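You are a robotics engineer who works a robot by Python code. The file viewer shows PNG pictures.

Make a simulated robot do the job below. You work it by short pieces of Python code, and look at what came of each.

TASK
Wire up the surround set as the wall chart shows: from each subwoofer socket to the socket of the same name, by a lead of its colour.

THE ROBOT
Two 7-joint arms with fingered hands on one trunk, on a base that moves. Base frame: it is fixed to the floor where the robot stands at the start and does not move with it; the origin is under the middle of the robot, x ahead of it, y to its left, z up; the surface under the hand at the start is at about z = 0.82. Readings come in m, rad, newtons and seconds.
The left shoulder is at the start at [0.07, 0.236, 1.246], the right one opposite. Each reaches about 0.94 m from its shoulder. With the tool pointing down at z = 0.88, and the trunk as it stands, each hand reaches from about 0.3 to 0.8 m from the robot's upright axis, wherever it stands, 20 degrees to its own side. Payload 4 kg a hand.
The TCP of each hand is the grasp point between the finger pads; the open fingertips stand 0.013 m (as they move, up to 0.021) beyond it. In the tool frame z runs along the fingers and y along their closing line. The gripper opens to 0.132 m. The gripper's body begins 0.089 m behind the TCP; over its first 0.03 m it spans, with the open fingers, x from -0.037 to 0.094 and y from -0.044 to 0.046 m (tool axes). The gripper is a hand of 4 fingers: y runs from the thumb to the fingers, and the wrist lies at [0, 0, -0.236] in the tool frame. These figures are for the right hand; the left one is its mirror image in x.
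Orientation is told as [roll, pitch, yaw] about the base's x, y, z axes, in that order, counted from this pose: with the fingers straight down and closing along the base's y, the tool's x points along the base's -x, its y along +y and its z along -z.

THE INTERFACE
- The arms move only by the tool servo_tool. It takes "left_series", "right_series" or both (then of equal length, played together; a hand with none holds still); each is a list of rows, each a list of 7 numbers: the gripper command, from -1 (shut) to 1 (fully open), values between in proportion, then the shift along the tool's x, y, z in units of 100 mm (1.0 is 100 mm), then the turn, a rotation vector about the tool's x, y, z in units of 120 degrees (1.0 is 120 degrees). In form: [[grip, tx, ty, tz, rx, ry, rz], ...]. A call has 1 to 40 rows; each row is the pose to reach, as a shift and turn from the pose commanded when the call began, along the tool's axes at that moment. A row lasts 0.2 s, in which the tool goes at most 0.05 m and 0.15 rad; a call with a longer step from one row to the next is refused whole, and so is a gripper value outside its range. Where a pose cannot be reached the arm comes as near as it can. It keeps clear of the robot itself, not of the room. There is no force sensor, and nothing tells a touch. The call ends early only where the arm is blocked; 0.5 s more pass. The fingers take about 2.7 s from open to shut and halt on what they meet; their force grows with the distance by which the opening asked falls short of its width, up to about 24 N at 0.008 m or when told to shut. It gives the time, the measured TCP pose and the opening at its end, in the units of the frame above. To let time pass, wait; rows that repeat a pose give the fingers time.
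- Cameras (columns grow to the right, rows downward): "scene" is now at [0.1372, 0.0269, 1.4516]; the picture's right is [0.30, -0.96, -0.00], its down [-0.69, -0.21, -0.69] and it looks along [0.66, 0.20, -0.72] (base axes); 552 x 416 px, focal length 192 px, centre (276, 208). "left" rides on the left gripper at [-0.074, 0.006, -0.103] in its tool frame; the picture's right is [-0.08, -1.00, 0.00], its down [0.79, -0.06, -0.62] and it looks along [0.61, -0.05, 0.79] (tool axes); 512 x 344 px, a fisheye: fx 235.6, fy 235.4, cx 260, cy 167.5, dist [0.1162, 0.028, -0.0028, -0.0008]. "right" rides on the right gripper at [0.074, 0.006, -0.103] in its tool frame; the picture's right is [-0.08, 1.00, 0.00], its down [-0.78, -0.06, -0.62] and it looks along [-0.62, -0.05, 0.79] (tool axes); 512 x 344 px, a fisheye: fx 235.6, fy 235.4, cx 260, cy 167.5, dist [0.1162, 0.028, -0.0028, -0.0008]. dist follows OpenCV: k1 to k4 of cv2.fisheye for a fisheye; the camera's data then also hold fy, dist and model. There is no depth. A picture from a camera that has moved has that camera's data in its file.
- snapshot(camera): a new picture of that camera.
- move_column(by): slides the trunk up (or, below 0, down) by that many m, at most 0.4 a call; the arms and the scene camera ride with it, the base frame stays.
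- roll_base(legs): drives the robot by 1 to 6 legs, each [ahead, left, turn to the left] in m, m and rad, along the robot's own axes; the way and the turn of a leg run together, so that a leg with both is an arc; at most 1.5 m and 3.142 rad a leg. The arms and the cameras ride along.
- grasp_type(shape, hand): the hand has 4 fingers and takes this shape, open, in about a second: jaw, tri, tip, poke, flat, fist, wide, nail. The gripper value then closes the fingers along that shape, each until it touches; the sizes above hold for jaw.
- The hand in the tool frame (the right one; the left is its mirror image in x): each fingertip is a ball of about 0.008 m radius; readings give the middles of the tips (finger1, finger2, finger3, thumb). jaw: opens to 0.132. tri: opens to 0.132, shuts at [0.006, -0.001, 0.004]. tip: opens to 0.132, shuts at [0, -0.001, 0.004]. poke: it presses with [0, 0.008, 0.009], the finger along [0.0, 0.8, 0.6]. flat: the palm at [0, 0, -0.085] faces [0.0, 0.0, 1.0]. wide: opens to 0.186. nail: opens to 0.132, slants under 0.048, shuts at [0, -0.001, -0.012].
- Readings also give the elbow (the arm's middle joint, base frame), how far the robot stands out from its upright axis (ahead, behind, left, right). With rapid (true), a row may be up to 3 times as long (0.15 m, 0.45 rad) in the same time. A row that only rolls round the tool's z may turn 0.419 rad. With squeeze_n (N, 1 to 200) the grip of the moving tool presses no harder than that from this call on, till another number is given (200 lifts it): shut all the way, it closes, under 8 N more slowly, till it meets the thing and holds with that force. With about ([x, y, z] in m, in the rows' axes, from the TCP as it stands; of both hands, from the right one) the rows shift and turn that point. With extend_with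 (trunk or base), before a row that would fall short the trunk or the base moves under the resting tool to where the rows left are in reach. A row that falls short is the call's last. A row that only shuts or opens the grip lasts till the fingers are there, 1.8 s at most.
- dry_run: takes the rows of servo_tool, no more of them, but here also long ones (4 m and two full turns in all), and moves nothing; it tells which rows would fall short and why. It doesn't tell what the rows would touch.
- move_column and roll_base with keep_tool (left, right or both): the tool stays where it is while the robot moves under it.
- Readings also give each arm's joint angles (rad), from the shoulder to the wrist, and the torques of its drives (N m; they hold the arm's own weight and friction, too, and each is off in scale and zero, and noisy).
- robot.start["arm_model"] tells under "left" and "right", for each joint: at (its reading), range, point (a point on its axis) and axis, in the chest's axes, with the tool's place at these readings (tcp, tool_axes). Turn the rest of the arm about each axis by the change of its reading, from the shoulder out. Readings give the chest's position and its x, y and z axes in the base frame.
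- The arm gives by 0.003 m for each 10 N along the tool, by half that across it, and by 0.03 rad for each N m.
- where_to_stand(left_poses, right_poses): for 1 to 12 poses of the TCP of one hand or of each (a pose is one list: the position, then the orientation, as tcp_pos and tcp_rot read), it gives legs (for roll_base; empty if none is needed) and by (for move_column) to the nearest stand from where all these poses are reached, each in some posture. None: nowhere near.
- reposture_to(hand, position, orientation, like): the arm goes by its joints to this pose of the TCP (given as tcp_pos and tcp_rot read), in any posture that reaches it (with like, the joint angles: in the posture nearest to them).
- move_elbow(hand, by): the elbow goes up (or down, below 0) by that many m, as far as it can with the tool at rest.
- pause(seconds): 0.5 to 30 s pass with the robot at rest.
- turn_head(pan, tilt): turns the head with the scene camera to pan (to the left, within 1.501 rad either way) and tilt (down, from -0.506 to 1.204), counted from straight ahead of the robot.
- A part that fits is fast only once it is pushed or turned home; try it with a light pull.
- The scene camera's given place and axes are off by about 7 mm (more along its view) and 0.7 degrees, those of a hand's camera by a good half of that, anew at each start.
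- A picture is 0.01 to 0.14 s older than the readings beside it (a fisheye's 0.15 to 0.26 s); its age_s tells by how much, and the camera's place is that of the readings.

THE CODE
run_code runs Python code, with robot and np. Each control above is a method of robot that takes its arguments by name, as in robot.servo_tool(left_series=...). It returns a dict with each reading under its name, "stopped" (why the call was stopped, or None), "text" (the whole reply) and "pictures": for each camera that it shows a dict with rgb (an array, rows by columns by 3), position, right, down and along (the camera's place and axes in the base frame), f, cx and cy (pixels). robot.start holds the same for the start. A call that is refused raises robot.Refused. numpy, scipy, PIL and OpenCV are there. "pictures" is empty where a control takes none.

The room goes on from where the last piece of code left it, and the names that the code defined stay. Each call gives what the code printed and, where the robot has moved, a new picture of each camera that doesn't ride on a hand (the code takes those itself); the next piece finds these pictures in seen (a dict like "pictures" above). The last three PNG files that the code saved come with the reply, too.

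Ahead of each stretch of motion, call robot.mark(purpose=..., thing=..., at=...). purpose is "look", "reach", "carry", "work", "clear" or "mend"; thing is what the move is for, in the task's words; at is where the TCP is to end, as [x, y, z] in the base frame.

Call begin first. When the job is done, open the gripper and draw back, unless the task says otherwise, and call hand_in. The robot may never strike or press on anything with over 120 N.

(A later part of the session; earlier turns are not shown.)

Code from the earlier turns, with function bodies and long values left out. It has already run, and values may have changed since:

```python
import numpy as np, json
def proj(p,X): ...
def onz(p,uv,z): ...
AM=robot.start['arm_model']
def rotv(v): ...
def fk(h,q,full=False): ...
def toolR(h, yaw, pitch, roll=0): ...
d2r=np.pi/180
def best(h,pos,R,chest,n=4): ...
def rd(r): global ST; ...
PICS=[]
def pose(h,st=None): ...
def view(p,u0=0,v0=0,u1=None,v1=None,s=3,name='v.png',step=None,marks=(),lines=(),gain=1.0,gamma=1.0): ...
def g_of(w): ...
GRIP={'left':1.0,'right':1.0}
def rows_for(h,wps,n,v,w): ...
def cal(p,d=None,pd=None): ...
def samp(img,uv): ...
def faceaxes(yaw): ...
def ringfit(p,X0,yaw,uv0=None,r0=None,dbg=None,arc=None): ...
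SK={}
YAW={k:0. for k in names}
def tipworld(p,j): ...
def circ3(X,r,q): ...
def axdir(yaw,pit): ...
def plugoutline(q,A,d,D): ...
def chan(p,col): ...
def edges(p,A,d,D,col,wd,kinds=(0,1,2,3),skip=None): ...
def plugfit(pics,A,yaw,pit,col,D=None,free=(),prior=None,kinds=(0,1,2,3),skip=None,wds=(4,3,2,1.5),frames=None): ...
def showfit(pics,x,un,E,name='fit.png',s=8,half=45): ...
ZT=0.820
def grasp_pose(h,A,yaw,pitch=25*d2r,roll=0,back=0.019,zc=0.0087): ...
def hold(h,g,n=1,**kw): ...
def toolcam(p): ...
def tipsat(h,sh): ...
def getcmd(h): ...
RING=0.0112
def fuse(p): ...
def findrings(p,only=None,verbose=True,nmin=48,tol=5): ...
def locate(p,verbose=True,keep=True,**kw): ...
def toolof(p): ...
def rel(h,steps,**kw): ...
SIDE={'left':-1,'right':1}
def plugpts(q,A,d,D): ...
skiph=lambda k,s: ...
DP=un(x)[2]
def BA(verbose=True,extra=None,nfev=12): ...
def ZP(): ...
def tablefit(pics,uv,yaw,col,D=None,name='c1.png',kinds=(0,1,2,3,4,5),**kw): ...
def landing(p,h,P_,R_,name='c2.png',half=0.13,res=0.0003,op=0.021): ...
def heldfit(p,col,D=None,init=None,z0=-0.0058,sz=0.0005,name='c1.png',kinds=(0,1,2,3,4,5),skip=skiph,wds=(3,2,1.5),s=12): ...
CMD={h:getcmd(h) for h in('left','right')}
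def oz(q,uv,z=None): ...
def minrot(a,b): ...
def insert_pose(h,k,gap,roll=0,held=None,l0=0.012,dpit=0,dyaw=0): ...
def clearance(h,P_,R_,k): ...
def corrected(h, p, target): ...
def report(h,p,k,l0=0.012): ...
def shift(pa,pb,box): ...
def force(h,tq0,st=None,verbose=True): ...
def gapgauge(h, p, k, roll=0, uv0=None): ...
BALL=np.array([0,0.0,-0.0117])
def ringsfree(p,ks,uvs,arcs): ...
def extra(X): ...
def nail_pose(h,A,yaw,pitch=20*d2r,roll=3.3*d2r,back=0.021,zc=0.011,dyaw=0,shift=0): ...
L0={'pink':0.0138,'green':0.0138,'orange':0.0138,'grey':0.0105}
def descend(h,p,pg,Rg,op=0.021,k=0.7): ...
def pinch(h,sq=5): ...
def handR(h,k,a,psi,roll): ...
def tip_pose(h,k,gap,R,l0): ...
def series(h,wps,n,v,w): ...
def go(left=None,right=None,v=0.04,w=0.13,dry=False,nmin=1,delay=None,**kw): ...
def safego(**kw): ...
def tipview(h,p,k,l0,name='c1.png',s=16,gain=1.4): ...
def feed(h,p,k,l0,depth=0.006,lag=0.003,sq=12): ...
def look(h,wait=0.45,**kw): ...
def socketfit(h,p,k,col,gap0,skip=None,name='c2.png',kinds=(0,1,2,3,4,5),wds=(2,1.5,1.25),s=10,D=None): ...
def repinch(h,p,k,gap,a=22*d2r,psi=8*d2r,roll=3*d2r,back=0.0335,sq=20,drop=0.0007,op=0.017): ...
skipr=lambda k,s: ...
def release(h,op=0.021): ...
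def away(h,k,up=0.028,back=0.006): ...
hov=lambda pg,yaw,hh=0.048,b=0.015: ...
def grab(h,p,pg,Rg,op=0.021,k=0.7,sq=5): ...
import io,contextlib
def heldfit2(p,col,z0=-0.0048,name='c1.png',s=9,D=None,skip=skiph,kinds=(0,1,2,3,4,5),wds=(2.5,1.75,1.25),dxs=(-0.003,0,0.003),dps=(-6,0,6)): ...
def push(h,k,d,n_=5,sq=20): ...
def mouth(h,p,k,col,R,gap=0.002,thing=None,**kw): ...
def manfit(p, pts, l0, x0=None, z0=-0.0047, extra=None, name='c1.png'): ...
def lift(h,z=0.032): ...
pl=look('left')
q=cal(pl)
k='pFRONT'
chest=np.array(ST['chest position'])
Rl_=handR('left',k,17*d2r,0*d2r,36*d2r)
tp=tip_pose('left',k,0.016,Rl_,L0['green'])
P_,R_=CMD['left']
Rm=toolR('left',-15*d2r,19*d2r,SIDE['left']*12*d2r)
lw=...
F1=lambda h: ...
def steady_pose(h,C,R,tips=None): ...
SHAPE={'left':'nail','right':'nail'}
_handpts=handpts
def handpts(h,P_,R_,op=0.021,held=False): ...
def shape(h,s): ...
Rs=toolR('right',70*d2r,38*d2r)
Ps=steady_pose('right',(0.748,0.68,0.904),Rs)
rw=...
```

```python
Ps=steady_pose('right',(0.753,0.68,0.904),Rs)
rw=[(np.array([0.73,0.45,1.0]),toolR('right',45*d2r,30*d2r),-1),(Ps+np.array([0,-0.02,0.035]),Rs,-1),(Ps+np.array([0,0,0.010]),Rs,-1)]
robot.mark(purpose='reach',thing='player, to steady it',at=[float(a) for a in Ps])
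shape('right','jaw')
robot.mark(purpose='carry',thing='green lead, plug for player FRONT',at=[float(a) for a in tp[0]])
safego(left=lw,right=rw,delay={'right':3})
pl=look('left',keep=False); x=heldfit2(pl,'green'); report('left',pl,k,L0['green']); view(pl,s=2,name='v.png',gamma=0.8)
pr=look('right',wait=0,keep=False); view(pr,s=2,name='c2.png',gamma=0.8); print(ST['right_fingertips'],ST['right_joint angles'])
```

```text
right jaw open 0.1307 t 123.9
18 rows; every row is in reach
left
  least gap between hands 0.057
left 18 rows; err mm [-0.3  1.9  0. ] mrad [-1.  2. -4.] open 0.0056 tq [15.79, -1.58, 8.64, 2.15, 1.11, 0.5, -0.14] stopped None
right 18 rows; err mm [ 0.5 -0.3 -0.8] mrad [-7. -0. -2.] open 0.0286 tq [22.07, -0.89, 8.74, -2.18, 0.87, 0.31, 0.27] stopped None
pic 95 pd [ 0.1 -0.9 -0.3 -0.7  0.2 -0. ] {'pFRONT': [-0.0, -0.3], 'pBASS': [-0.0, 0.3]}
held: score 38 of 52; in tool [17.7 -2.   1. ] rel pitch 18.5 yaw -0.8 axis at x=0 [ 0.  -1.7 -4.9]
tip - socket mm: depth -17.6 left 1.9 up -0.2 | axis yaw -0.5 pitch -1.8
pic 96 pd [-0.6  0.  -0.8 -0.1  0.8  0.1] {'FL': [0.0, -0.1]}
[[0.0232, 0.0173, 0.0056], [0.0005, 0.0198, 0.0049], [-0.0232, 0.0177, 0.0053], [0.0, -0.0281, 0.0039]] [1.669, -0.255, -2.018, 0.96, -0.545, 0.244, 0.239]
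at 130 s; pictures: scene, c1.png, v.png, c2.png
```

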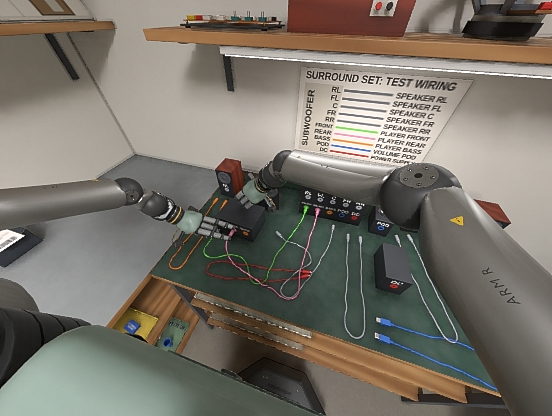

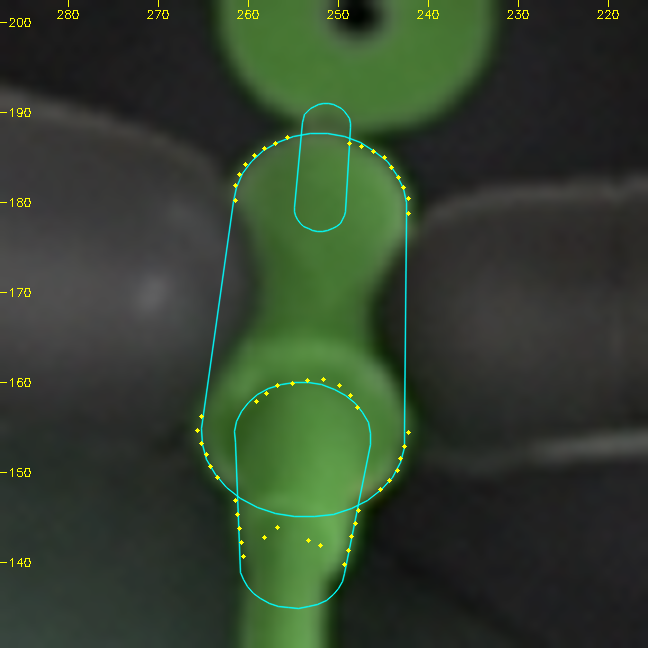

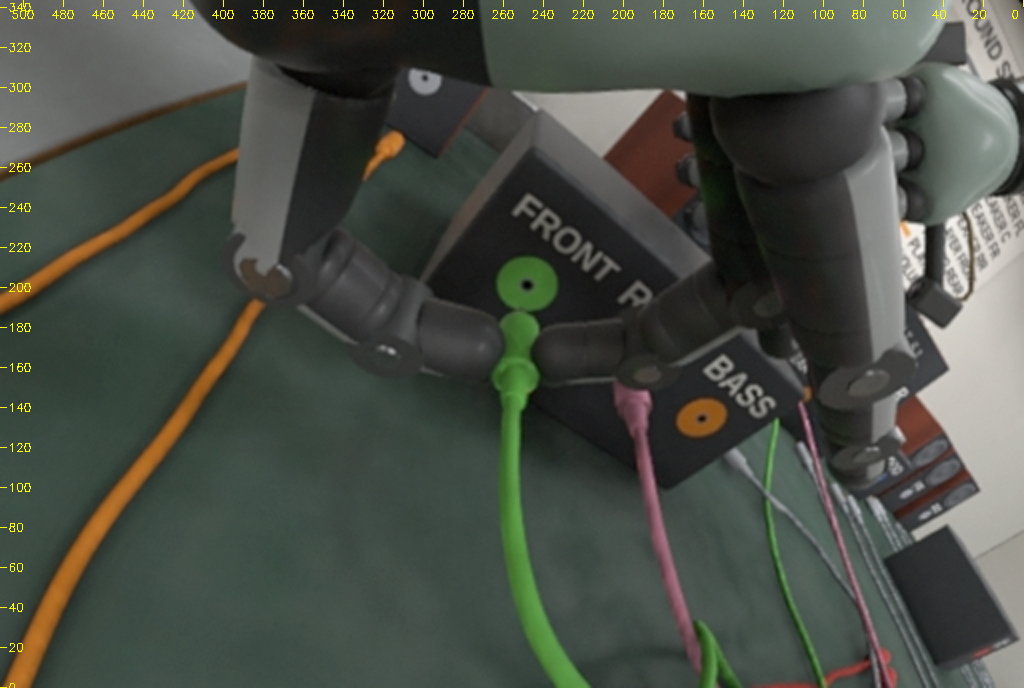

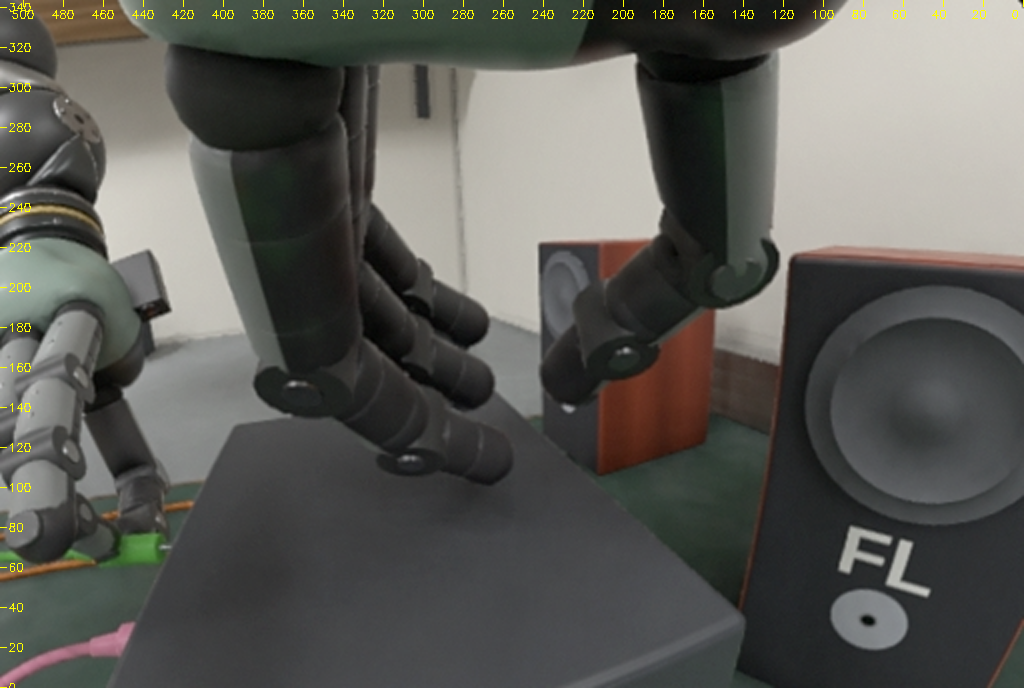

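```python
tqR=ST['right_joint torques']
robot.mark(purpose='work',thing='player, to steady it',at=[float(a) for a in Ps])
rel('right',[(-1,(0,0,0)),(-1,(0,0,-0.005)),(-1,(0,0,-0.010)),(-1,(0,0,-0.014)),(-1,(0,0,-0.018))],squeeze_n=24)
force('right',tqR); print(ST['right_fingertips'])
pr=look('right',keep=False); view(pr,s=2,name='c2.png',gamma=0.8); print(CMD['right'][0],toolof(pr)[0])
```

```text
right 5 rows; err mm [-7.4  5.7  6.8] mrad [-1.  4.  3.] open 0.0 tq [15.27, 4.83, -0.85, -3.76, -3.06, -1.1, 0.11] stopped None
right cmd [0.7659 0.6917 0.9215] [ 0.0022 -0.6599  1.2176] res 0.0008 meas [0.7583, 0.6971, 0.9289] [0.004, -0.661, 1.222] 1.4
force on world N [  8.5  -3.1 -18.1] res [ 0.58  0.32 -0.97 -0.    0.07  0.06 -0.16]
[[0.0231, -0.0034, 0.0003], [0.0002, 0.0089, 0.0072], [-0.0229, -0.0087, -0.0008], [0.0001, -0.0021, 0.0015]]
pic 97 pd [ 0.   0.2  0.1  0.1 -0.1  0.1] {'FL': [0.0, 0.0]}
[0.7658883  0.69166075 0.92146342] [0.75857236 0.69709809 0.928718  ]
at 131 s; pictures: scene, c2.png
```

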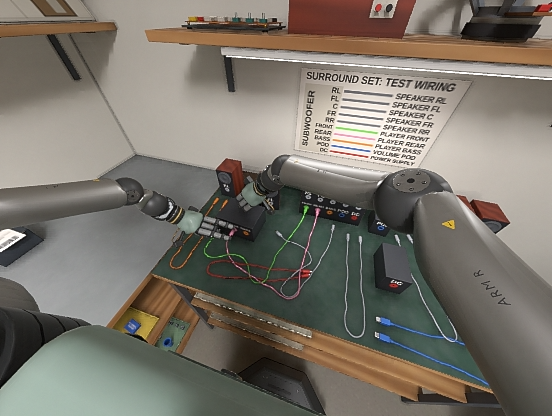

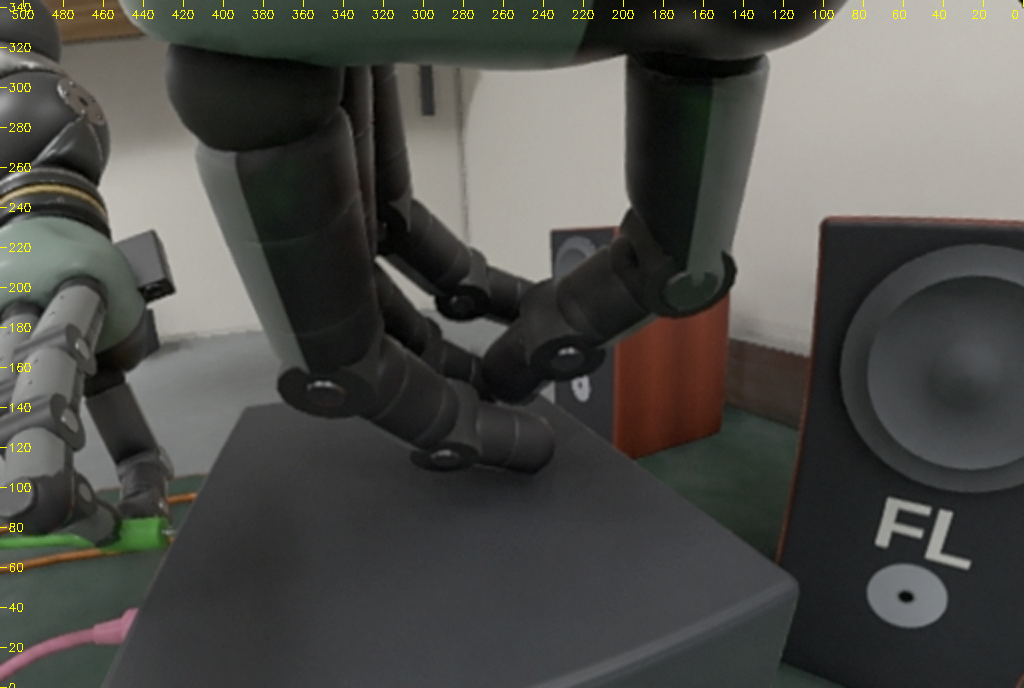

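```python
rel('right',[(-1,(-0.006,0.002,0)),(-1,(-0.012,0.004,0.0))],squeeze_n=24); force('right',tqR)
p0=pl; pl=look('left',keep=False); print(shift(p0,pl,(225,205,262,250)))
x=heldfit2(pl,'green',name=None); report('left',pl,k,L0['green'])
pl=mouth('left',pl,k,'green',Rl_,thing='green lead, plug for player FRONT')
pr=look('right',wait=0,keep=False); view(pr,400,40,500,110,8,'v.png',gamma=0.8)
```

```text
right 2 rows; err mm [-0.3  4.9  5.1] mrad [ 1. -7.  2.] open 0.0 tq [15.16, 2.95, 1.77, -0.36, -2.69, 0.4, 0.32] stopped None
force on world N [  0.9  -5.  -12.9] res [-0.15  1.32 -0.38  0.79  0.07 -0.    0.05]
pic 98 pd [ 0.  -0.8 -0.2 -0.7  0.2 -0. ] {'pFRONT': [-0.0, -0.3], 'pBASS': [-0.0, 0.2]}
(array([ 0.55, -0.05]), 0.997)
held: score 40 of 52; in tool [17.6 -2.   0.9] rel pitch 18.8 yaw -0.8 axis at x=0 [ 0.  -1.7 -5. ]
tip - socket mm: depth -17.7 left 1.6 up -0.0 | axis yaw -0.6 pitch -2.0
3 rows; every row is in reach
left
left 3 rows; err mm [-0.7  1.2  0.4] mrad [-6.  5. -8.] open 0.0056 tq [16.47, -1.1, 9.45, 1.63, 1.14, 0.46, -0.1] stopped None
pic 99 pd [-0.1 -0.9 -0.  -0.8  0.1 -0.2] {'pFRONT': [-0.0, -0.4], 'pBASS': [-0.1, 0.2]}
held: score 29 of 40; in tool [17.8 -2.   0.7] rel pitch 17.6 yaw -0.7 axis at x=0 [ 0.  -1.7 -5. ]
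tip - socket mm: depth -2.1 left -1.2 up 0.3 | axis yaw -0.1 pitch -1.1
[0.63961573 0.75114316 0.86278167] [0.63867124 0.75112576 0.86249632]
pic 100 pd [-0.5 -0.2 -0.9 -0.3  0.8 -0.1] {'FL': [0.0, -0.1]}
at 133 s; pictures: scene, c1.png, c2.png, v.png
```

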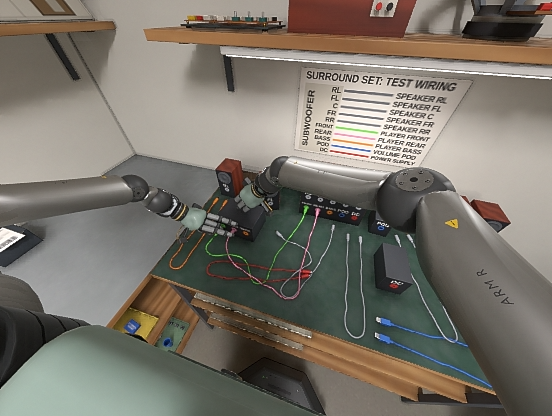

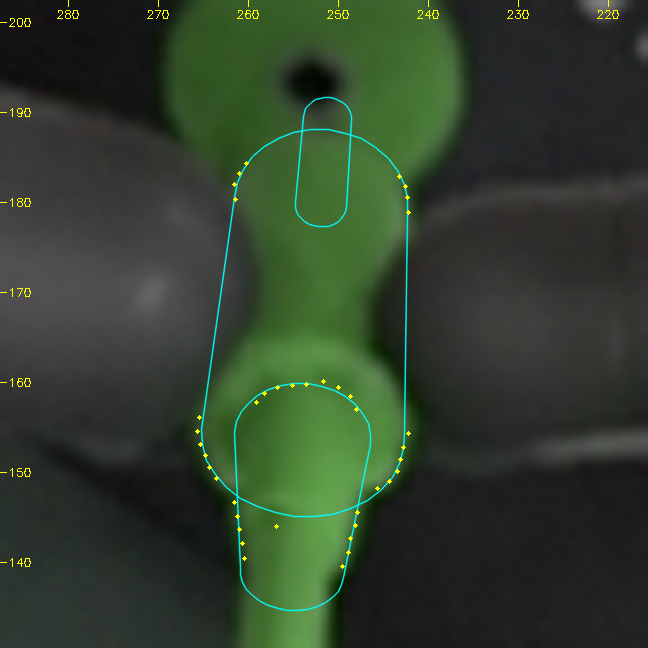

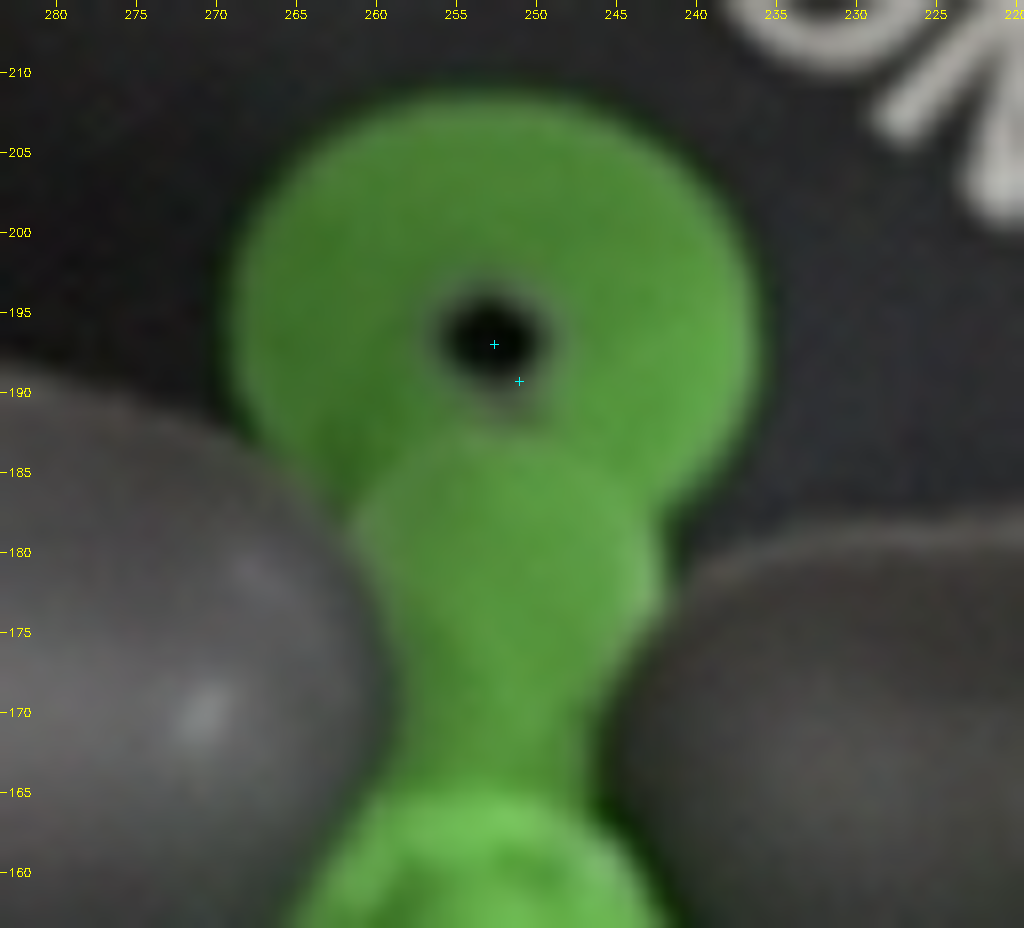

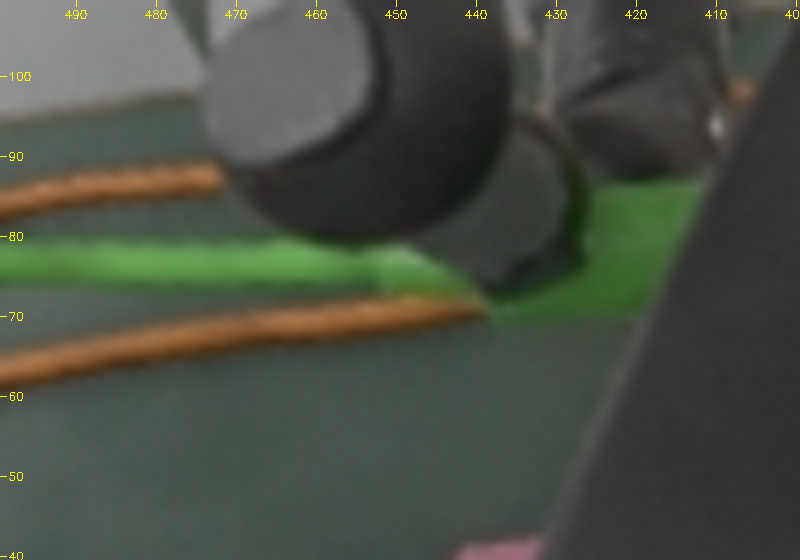

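```python
tq0=ST['left_joint torques']
robot.mark(purpose='work',thing='green lead, plug into player FRONT',at=[float(a) for a in CMD['left'][0]+np.array([0.010,0,0])])
feed('left',pl,k,L0['green']); force('left',tq0)
pl=look('left',keep=False); x=socketfit('left',pl,k,'green',0.0065)
print(CMD['left'][0],toolof(pl)[0]); tipview('left',pl,k,0,name='c1.png')
```

```text
left 6 rows; err mm [-2.7  0.6  0.9] mrad [-6.  5. -8.] open 0.0042 tq [18.66, -1.82, 10.35, 0.22, 2.29, 0.07, -0.06] stopped None
force on world N [ 4.4 -0.5 -0. ] res [ 0.52 -0.05 -0.78 -0.55  0.05  0.06  0.04]
pic 101 pd [-0.5  0.3 -0.2  0.4  0.6  0.6] {'sFR': [0.0, -0.0], 'pBASS': [-0.0, -0.1], 'RL': [0.3, 0.1]}
fit A [0.6665 0.7549 0.8642] yaw -2.7 pit 1.7 {} n 45 med 0.19 out 0 sd [0.52 0.2  0.25] [0.3 0.4]
  score 31 gap 5.7 mm; in tool [19.4 -1.8  2.7]
[0.6508097  0.75157652 0.86187258] [0.64700274 0.75296371 0.86282819]
at 135 s; pictures: scene, c2.png, c1.png
```

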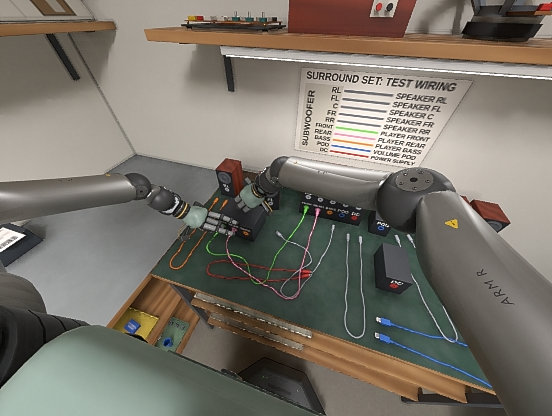

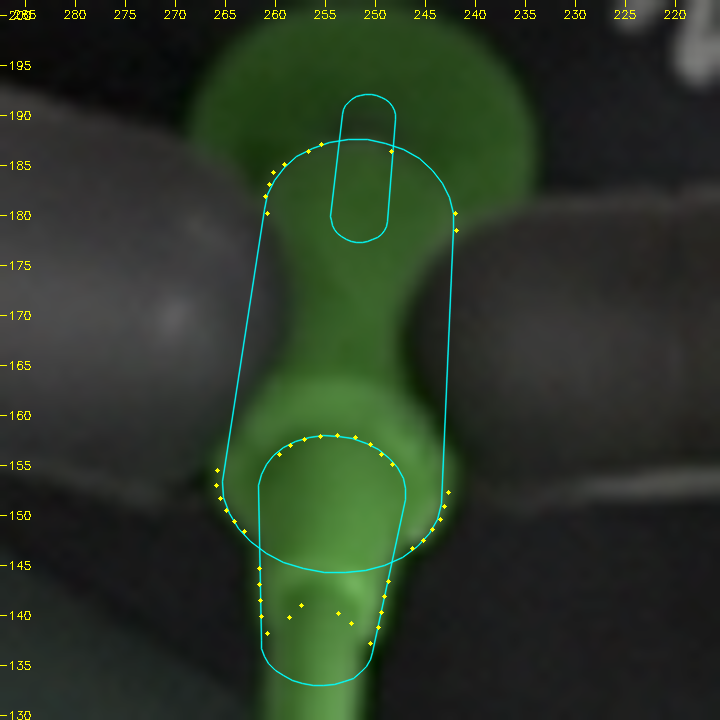

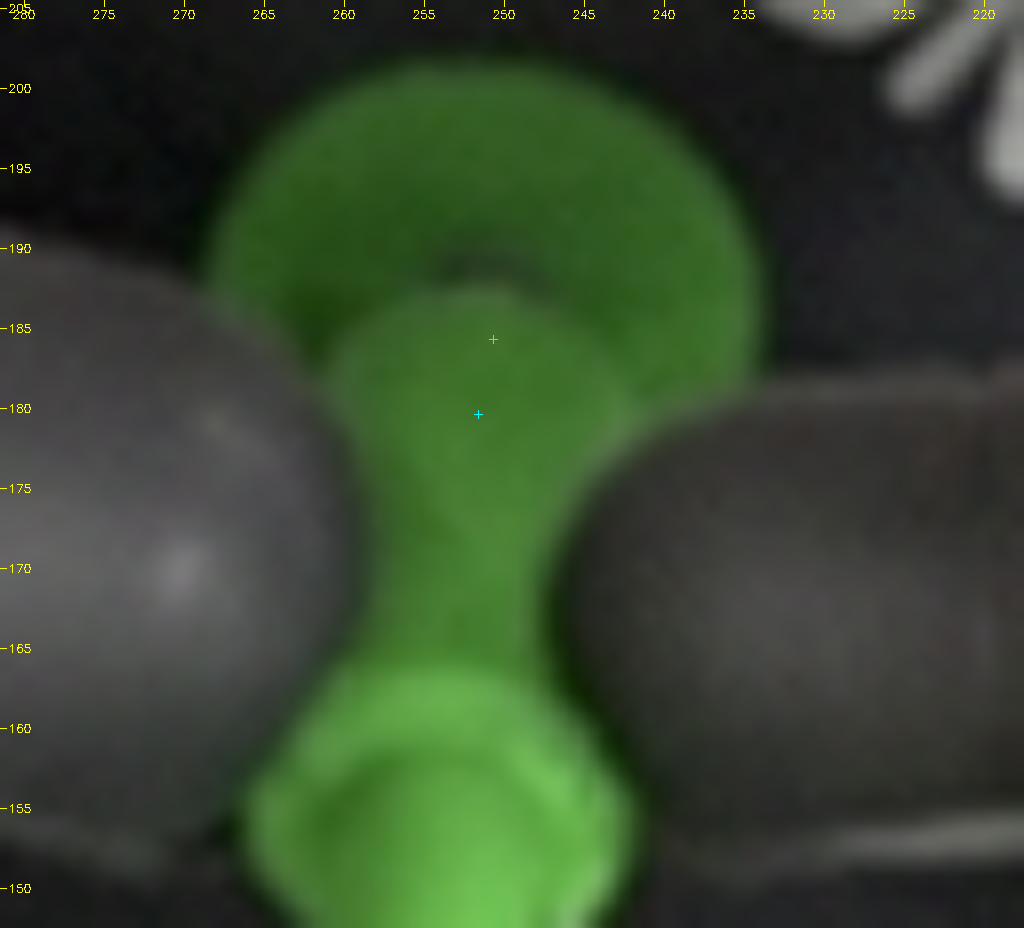

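```python
robot.mark(purpose='work',thing='green lead, plug into player FRONT',at=[float(a) for a in SK[k]-np.array([0.037,0,0.003])])
repinch('left',pl,k,0.0068,psi=4*d2r,roll=33*d2r)
pl=look('left',keep=False); x=socketfit('left',pl,k,'green',0.0065,skip=skipr)
print(CMD['left'][0],toolof(pl)[0]); tq0=ST['left_joint torques']; force('right',tqR)
view(pl,s=2,name='v.png',gamma=0.8)
```

```text
left 6 rows; err mm [ 0.2  1.  -0.8] mrad [-8.  5. -1.] open 0.0004 tq [16.36, -0.38, 9.25, 1.99, 1.68, 0.2, -0.11] stopped None
pic 102 pd [-0.  -1.1  0.4 -0.8 -0.3 -0.5] {'pFRONT': [-0.1, -0.2], 'pBASS': [-0.1, 0.1]}
fit A [0.6608 0.7563 0.8656] yaw -7.4 pit -3.6 {} n 46 med 0.13 out 0 sd [0.85 0.25 0.24] [0.3 0.3]
  score 38 gap 11.5 mm; in tool [28.3 -2.1 -3.4]
[0.6358389  0.74984045 0.8541834 ] [0.63539056 0.74992286 0.85424046]
force on world N [  0.4  -4.3 -12.3] res [-0.34  0.97 -0.39  0.16  0.06  0.04  0.07]
at 138 s; pictures: scene, c2.png, v.png
```

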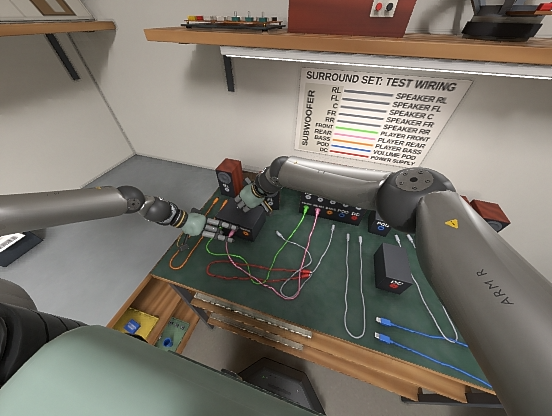

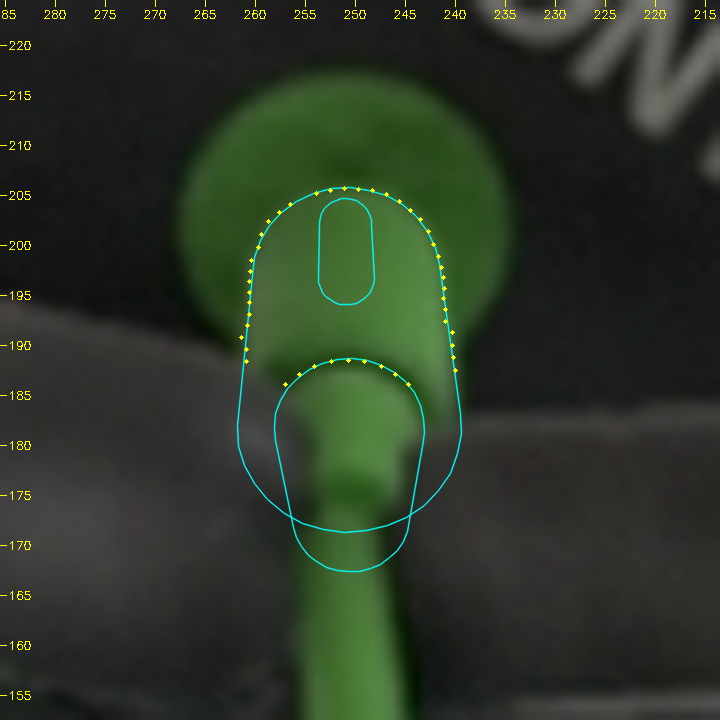

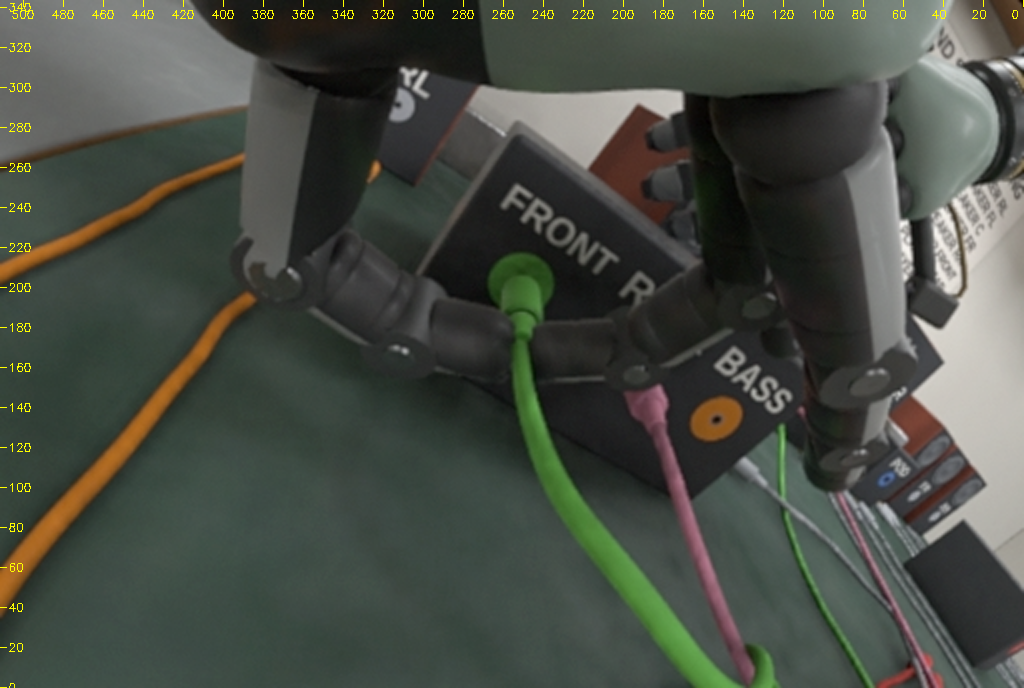

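```python
pr=look('right',wait=0,keep=False); view(pr,400,40,500,110,8,'v.png',gamma=0.8)
P_,R_=toolof(pl)
for g in (0.006,0.008,0.010,0.0115):
    Xs=SK[k]; n=axdir(YAW[k],0)
    with contextlib.redirect_stdout(io.StringIO()):
        def pri(x):
            d=axdir(x[3],x[4]); e=Xs-x[:3]; return np.r_[(e-(e@d)*d)/0.0005,(e@n-g)/0.0001]
        x,un,E=plugfit([pl],x[:3],x[3],x[4],'green',D=DP,kinds=(0,1,2),skip=skipr,wds=(2,1.5),prior=pri)
    pts=plugpts(cal(pl),*un(x)); U=proj(cal(pl),np.array([pts[j][0] for j,_,_ in E[0]])); res=((U-np.array([a[1] for a in E[0]]))*np.array([a[2] for a in E[0]])).sum(1)
    d=axdir(x[3],x[4]); a=R_.T@(x[:3]-P_); dd=R_.T@d
    print(g,'rms',np.sqrt((res**2).mean()).round(2),'yaw pit',(x[3:5]/d2r).round(1),'prior',pri(x).round(1),'axis at ball plane',((a-dd*a[0]/dd[0])*1000).round(1),'R-cam px of rear rim top/bottom',proj(cal(pr),[x[:3]-d*DP['L']+[0,0,.006],x[:3]-d*DP['L']-[0,0,.006],x[:3]-d*(DP['L']+DP['l1'])]).round(1).tolist())
print(ST['left_fingertips'])
```

```text
pic 103 pd [-0.6  0.  -1.  -0.1  0.9  0.1] {'FL': [0.0, -0.1]}
0.006 rms 0.33 yaw pit [-6.7 -2.5] prior [0.1 0.6 1.1 0.4] axis at ball plane [  0.   -0.6 -15.5] R-cam px of rear rim top/bottom [[424.9, 86.8], [420.6, 73.3], [437.5, 79.0]]
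0.008 rms 0.27 yaw pit [-6.9 -2.9] prior [ 0.  -0.   0.3  0.3] axis at ball plane [  0.   -0.5 -16.4] R-cam px of rear rim top/bottom [[427.5, 87.6], [423.2, 74.1], [440.0, 80.0]]
0.01 rms 0.21 yaw pit [-7.1 -3.3] prior [-0.1 -0.6 -0.5  0.2] axis at ball plane [  0.   -0.6 -17.3] R-cam px of rear rim top/bottom [[430.1, 88.5], [425.7, 75.0], [442.5, 81.1]]
0.0115 rms 0.18 yaw pit [-7.4 -3.6] prior [-0.2 -1.  -1.   0. ] axis at ball plane [  0.   -0.6 -18. ] R-cam px of rear rim top/bottom [[432.0, 89.2], [427.6, 75.6], [444.3, 81.8]]
[[-0.0224, 0.0843, 0.0007], [0.0001, 0.0078, -0.0115], [0.0224, 0.084, 0.0004], [-0.0004, -0.0098, -0.0128]]
at 138 s; pictures: v.png
```

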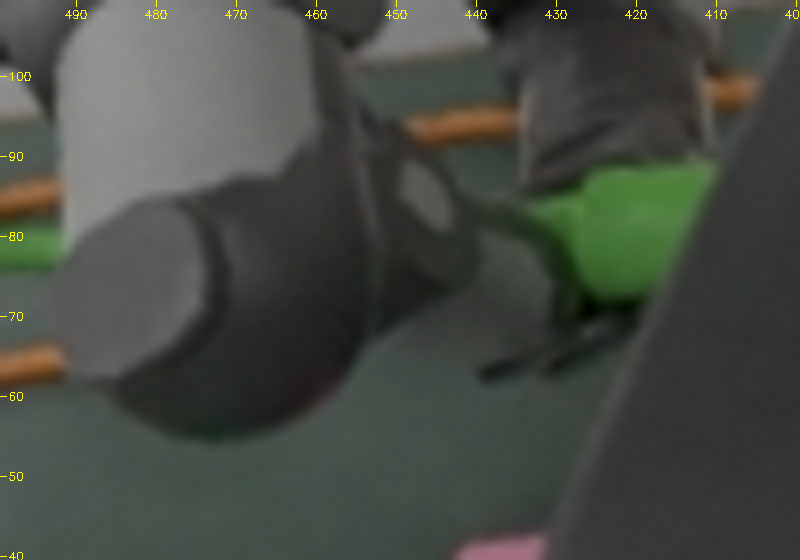

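```python
def rel2(steps,**kw):
    # steps: {hand:[(grip,shift),...]}
    n=max(len(s) for s in steps.values()); ser={}
    for h,st in steps.items():
        p0,R_=CMD[h]; st=list(st)+[st[-1]]*(n-len(st))
        ser[h+'_series']=[[float(s[0])]+[float(a) for a in R_.T@np.array(s[1],float)*10]+[float(a) for a in R_.T@(np.array(s[2],float) if len(s)>2 else np.zeros(3))/(2*np.pi/3)] for s in st]
    r=rd(robot.servo_tool(**ser,**kw))
    for h,st in steps.items():
        p0,R_=CMD[h]; s=st[-1]; GRIP[h]=s[0]; CMD[h]=(p0+np.array(s[1],float),rotv(np.array(s[2],float) if len(s)>2 else np.zeros(3))@R_); p,R2=pose(h)
        print(h,n,'rows; err mm',np.round((p-CMD[h][0])*1000,1),'open',r[h+'_opening'],'stopped',r['stopped'])
        if r['stopped']: CMD[h]=getcmd(h)
    return r
n=axdir(YAW[k],0)
robot.mark(purpose='work',thing='green lead, press plug home in player FRONT',at=[float(a) for a in CMD['left'][0]+n*0.008])
rel2({'right':[(-1,(-0.002,0,-0.003)),(-1,(-0.004,0,-0.005))],'left':[(-1,n*d) for d in(0,0.003,0.006,0.009,0.012,0.0145,0.017)]},squeeze_n=20)
force('left',tq0); force('right',tqR)
pl=look('left',keep=False); x=socketfit('left',pl,k,'green',0.000,skip=skipr)
print(CMD['left'][0],toolof(pl)[0])
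p1=pr; pr=look('right',wait=0,keep=False); view(pr,400,40,500,110,8,'v.png',gamma=0.8)
```

```text
right 7 rows; err mm [0.2 1.9 7.5] open 0.0 stopped None
left 7 rows; err mm [-5.6  1.2 -1.5] open 0.0015 stopped None
force on world N [ 6.9 -1.2  3.5] res [ 0.85 -0.31 -0.62 -0.53  0.02  0.05 -0.02]
force on world N [ -0.1  -1.5 -14. ] res [ 0.13  0.68 -0.1   0.8   0.02 -0.04  0.23]
pic 104 pd [-1.1 -1.3  0.7 -0.7 -0.2 -1.4] {'pBASS': [-0.4, -0.1]}
fit A [0.6727 0.7558 0.8651] yaw -5.5 pit -2.3 {} n 37 med 0.2 out 0 sd [0.91 0.24 0.23] [0.4 0.4]
  score 22 gap -0.5 mm; in tool [29.3 -2.2 -4.5]
[0.65280152 0.7487138  0.8541834 ] [0.64671883 0.74869937 0.85264195]
pic 105 pd [-0.5  0.3 -0.8  0.   0.8  0.3] {'FL': [0.1, -0.1]}
at 140 s; pictures: scene, c2.png, v.png
```

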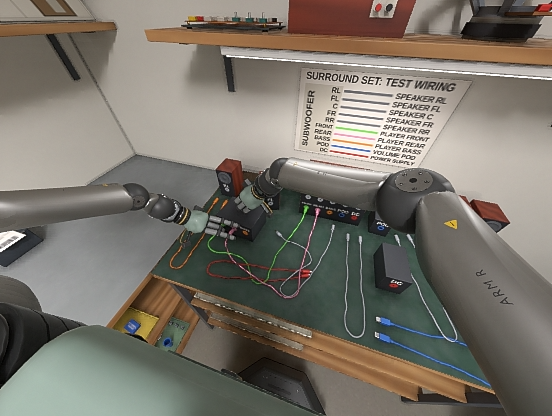

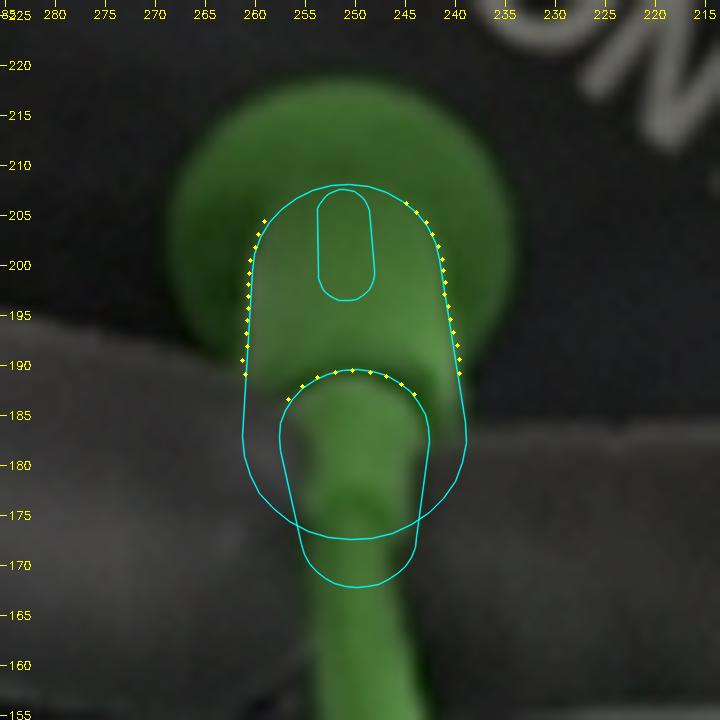

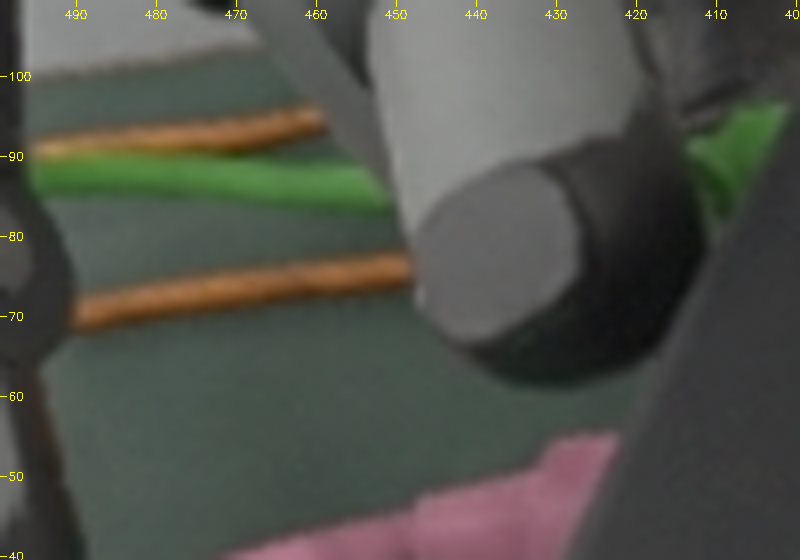

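```python
view(pl,s=2,name='v.png',gamma=0.8); view(pr,s=2,name='c2.png',gamma=0.8)
for p in (PICS[98],PICS[99],PICS[101],PICS[102],pl):
    q=cal(p,pd=np.zeros(6)); out=[]
    for kk,arc in(('pBASS',None),('pFRONT',(-25,130))):
        uv,r_,cnt,ang=ringfit(p,SK[kk],YAW[kk],arc=arc); X=onz(q,uv,0.8643); out.append((kk,uv.round(1).tolist(),round(r_*1000,2),cnt,X.round(4).tolist(),round(RING/ang,4)))
    print(p['id'],toolof(p)[0].round(4),out)
print(RING)
pa=PICS[103]
for nm,box in (('FL',(40,20,100,90)),('RLspk',(160,140,195,200)),('player corner',(108,35,135,70)),('player far-left corner',(365,125,400,150))):
    try: print(nm,shift(pa,pr,box))
    except Exception as e: print(nm,'fail')
```

```text
98 [0.6235 0.7552 0.8626] [('pBASS', [161.1, 134.4], np.float64(11.26), 69, [0.6653, 0.6553, 0.8643], np.float64(0.2197)), ('pFRONT', [248.4, 201.1], np.float64(11.0), 60, [0.6733, 0.7549, 0.8643], np.float64(0.1747))]
99 [0.6387 0.7511 0.8625] [('pBASS', [158.9, 123.6], np.float64(11.31), 72, [0.6652, 0.6559, 0.8643], np.float64(0.2061)), ('pFRONT', [252.6, 193.4], np.float64(10.99), 60, [0.673, 0.7552, 0.8643], np.float64(0.1602))]
101 [0.647  0.753  0.8628] [('pBASS', [154.9, 115.1], np.float64(11.33), 69, [0.6668, 0.6532, 0.8643], np.float64(0.2021)), ('pFRONT', [251.4, 186.2], np.float64(10.95), 60, [0.6751, 0.7541, 0.8643], np.float64(0.1537))]
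102 [0.6354 0.7499 0.8542] [('pBASS', [153.2, 133.7], np.float64(11.26), 71, [0.6636, 0.6578, 0.8643], np.float64(0.206)), ('pFRONT', [250.9, 201.2], np.float64(11.04), 60, [0.6712, 0.756, 0.8643], np.float64(0.1613))]
104 [0.6467 0.7487 0.8526] [('pBASS', [147.2, 126.8], np.float64(11.43), 47, [0.6643, 0.6592, 0.8643], np.float64(0.1941)), ('pFRONT', [251.5, 201.8], np.float64(10.6), 60, [0.6781, 0.7574, 0.8643], np.float64(0.1549))]
0.0112
FL (array([-0.88,  6.88]), 0.981)
RLspk (array([-0.11, -0.07]), 0.995)
player corner (array([3.75, 2.01]), 0.965)
player far-left corner (array([-4.52, -4.49]), 0.929)
at 140 s; pictures: v.png, c2.png
```

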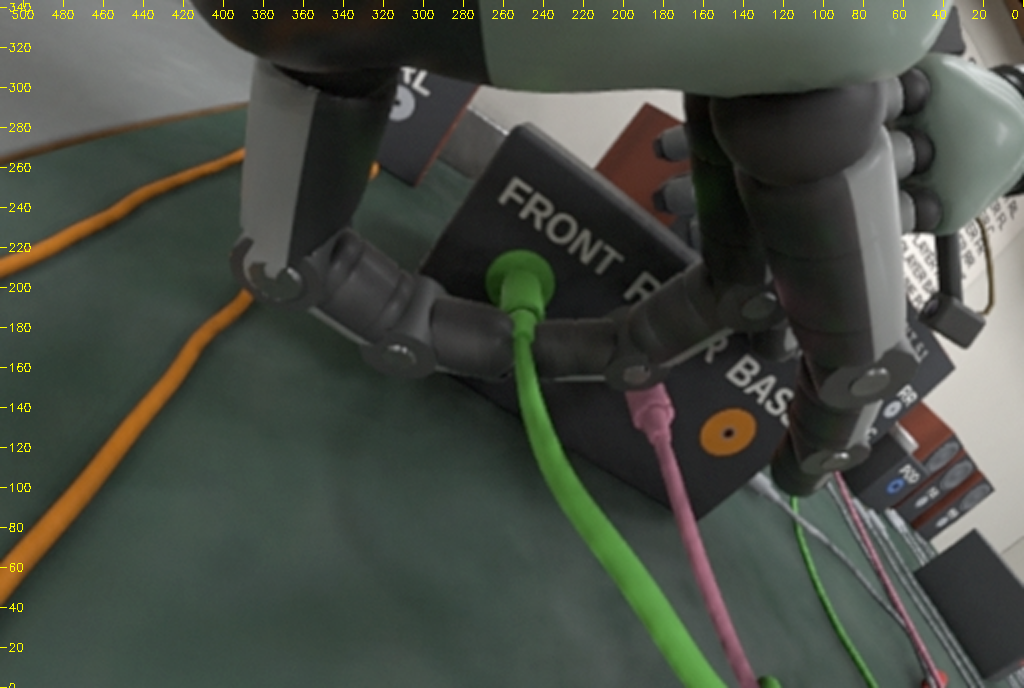

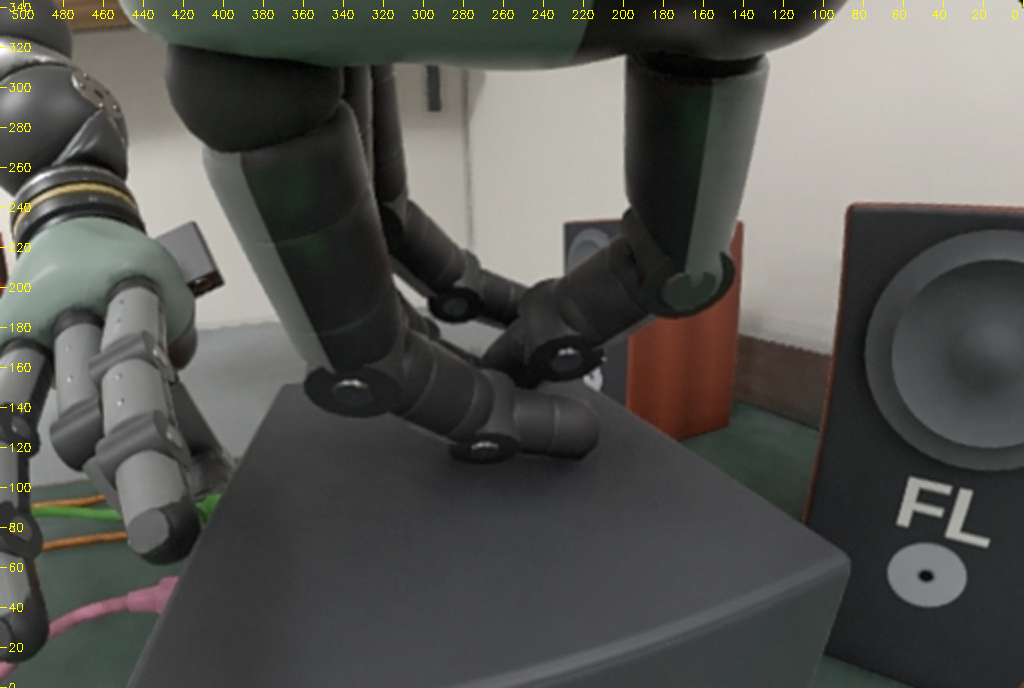

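```python
robot.mark(purpose='mend',thing='player, which turned under the steadying finger',at=[0.765,0.73,0.97])
rel2({'left':[(-1,-n*0.003),(-1,-n*0.0055)],'right':[(-1,(0,0,0)),(-1,(0,0,0.008)),(-1,(0.003,0.012,0.03)),(-1,(0.005,0.035,0.052))]},squeeze_n=20)
r=shape('right','flat'); print(r['right_fingertips'],r['right_tcp_pos'])
pr=look('right',keep=False); view(pr,s=2,name='c2.png',gamma=0.8)
pl=look('left',wait=0,keep=False); view(pl,s=2,name='v.png',gamma=0.8); force('left',tq0)
```

```text
left 4 rows; err mm [ 1.1  0.7 -0.1] open 0.001 stopped None
right 4 rows; err mm [-1.3  1.   0.1] open 0.0 stopped None
right flat open 0.1259 t 142.9
[[0.0228, 0.0079, 0.0143], [-0.0006, 0.0302, 0.0162], [-0.0231, 0.01, 0.0149], [0.0003, 0.0193, 0.0017]] [0.7543, 0.7316, 0.9689]
pic 106 pd [-0.8  0.3 -0.3 -0.1  0.8  1.2] {'RL': [0.2, -0.1]}
pic 107 pd [-2.7 -1.3 -0.3 -0.   0.5 -1.7] {'pBASS': [-0.2, -0.4]}
force on world N [ 1.1 -2.   1.3] res [ 0.29 -0.01 -0.08  0.05 -0.   -0.   -0.02]
at 143 s; pictures: scene, c2.png, v.png
```

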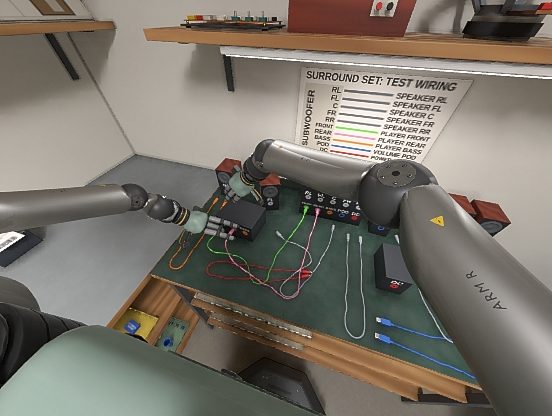

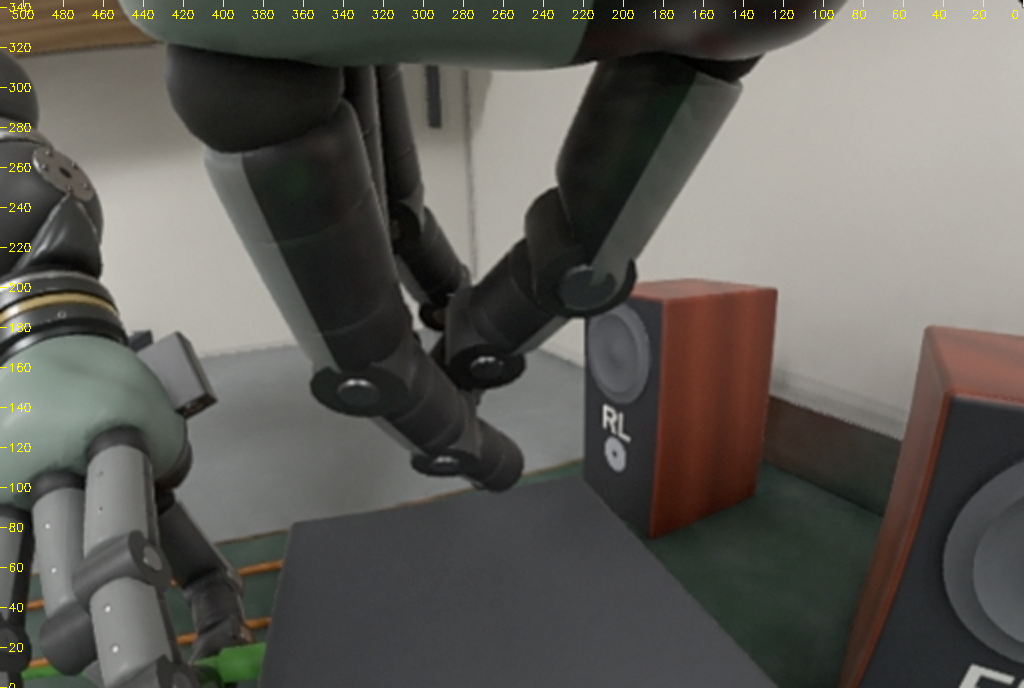

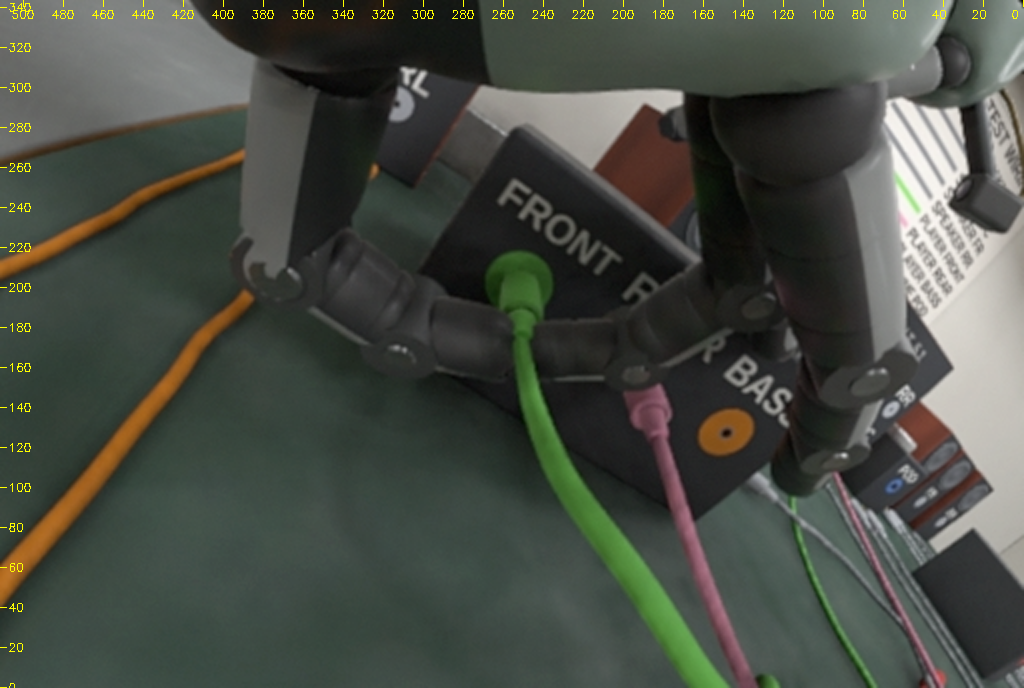

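```python
Rs2=Rs@rotv([0,0,-np.pi/2]); print(Rs2.round(2))
FLAT=np.array([0,0.0302,0.0162])
Ps=np.array([0.742,0.725,0.904+0.008])-Rs2@FLAT; print(Ps,best('right',Ps-[0,0,0.015],Rs2,chest))
for nm,v in (('cam',(0.078,0.006,-0.106)),('cam out',(0.094,0,-0.089)),('body near',(-0.037,0.046,-0.089)),('body near2',(-0.037,-0.044,-0.089))): print(nm,(Ps+Rs2@np.array(v)-[0,0,0.015]).round(3))
rw=[(Ps+np.array([0,0,0.025]),Rs2),(Ps,Rs2)]
r=go(right=rw,dry=True,w=0.14)
```

```text
[[ 0.94 -0.27  0.21]
 [-0.34 -0.74  0.58]
 [-0.   -0.62 -0.79]]
[0.74672816 0.73799051 0.94335875] (np.True_, np.float64(-0.006106500497486567), array([ 1.48112706, -0.3953235 , -1.73055553,  0.69224129, -0.762512  ,
        0.11155229, -1.64043561]))
cam [0.796 0.646 1.008]
cam out [0.816 0.654 0.998]
body near [0.681 0.665 0.97 ]
body near2 [0.705 0.732 1.026]
14 rows; every row is in reach
right
at 143 s; pictures: scene
```

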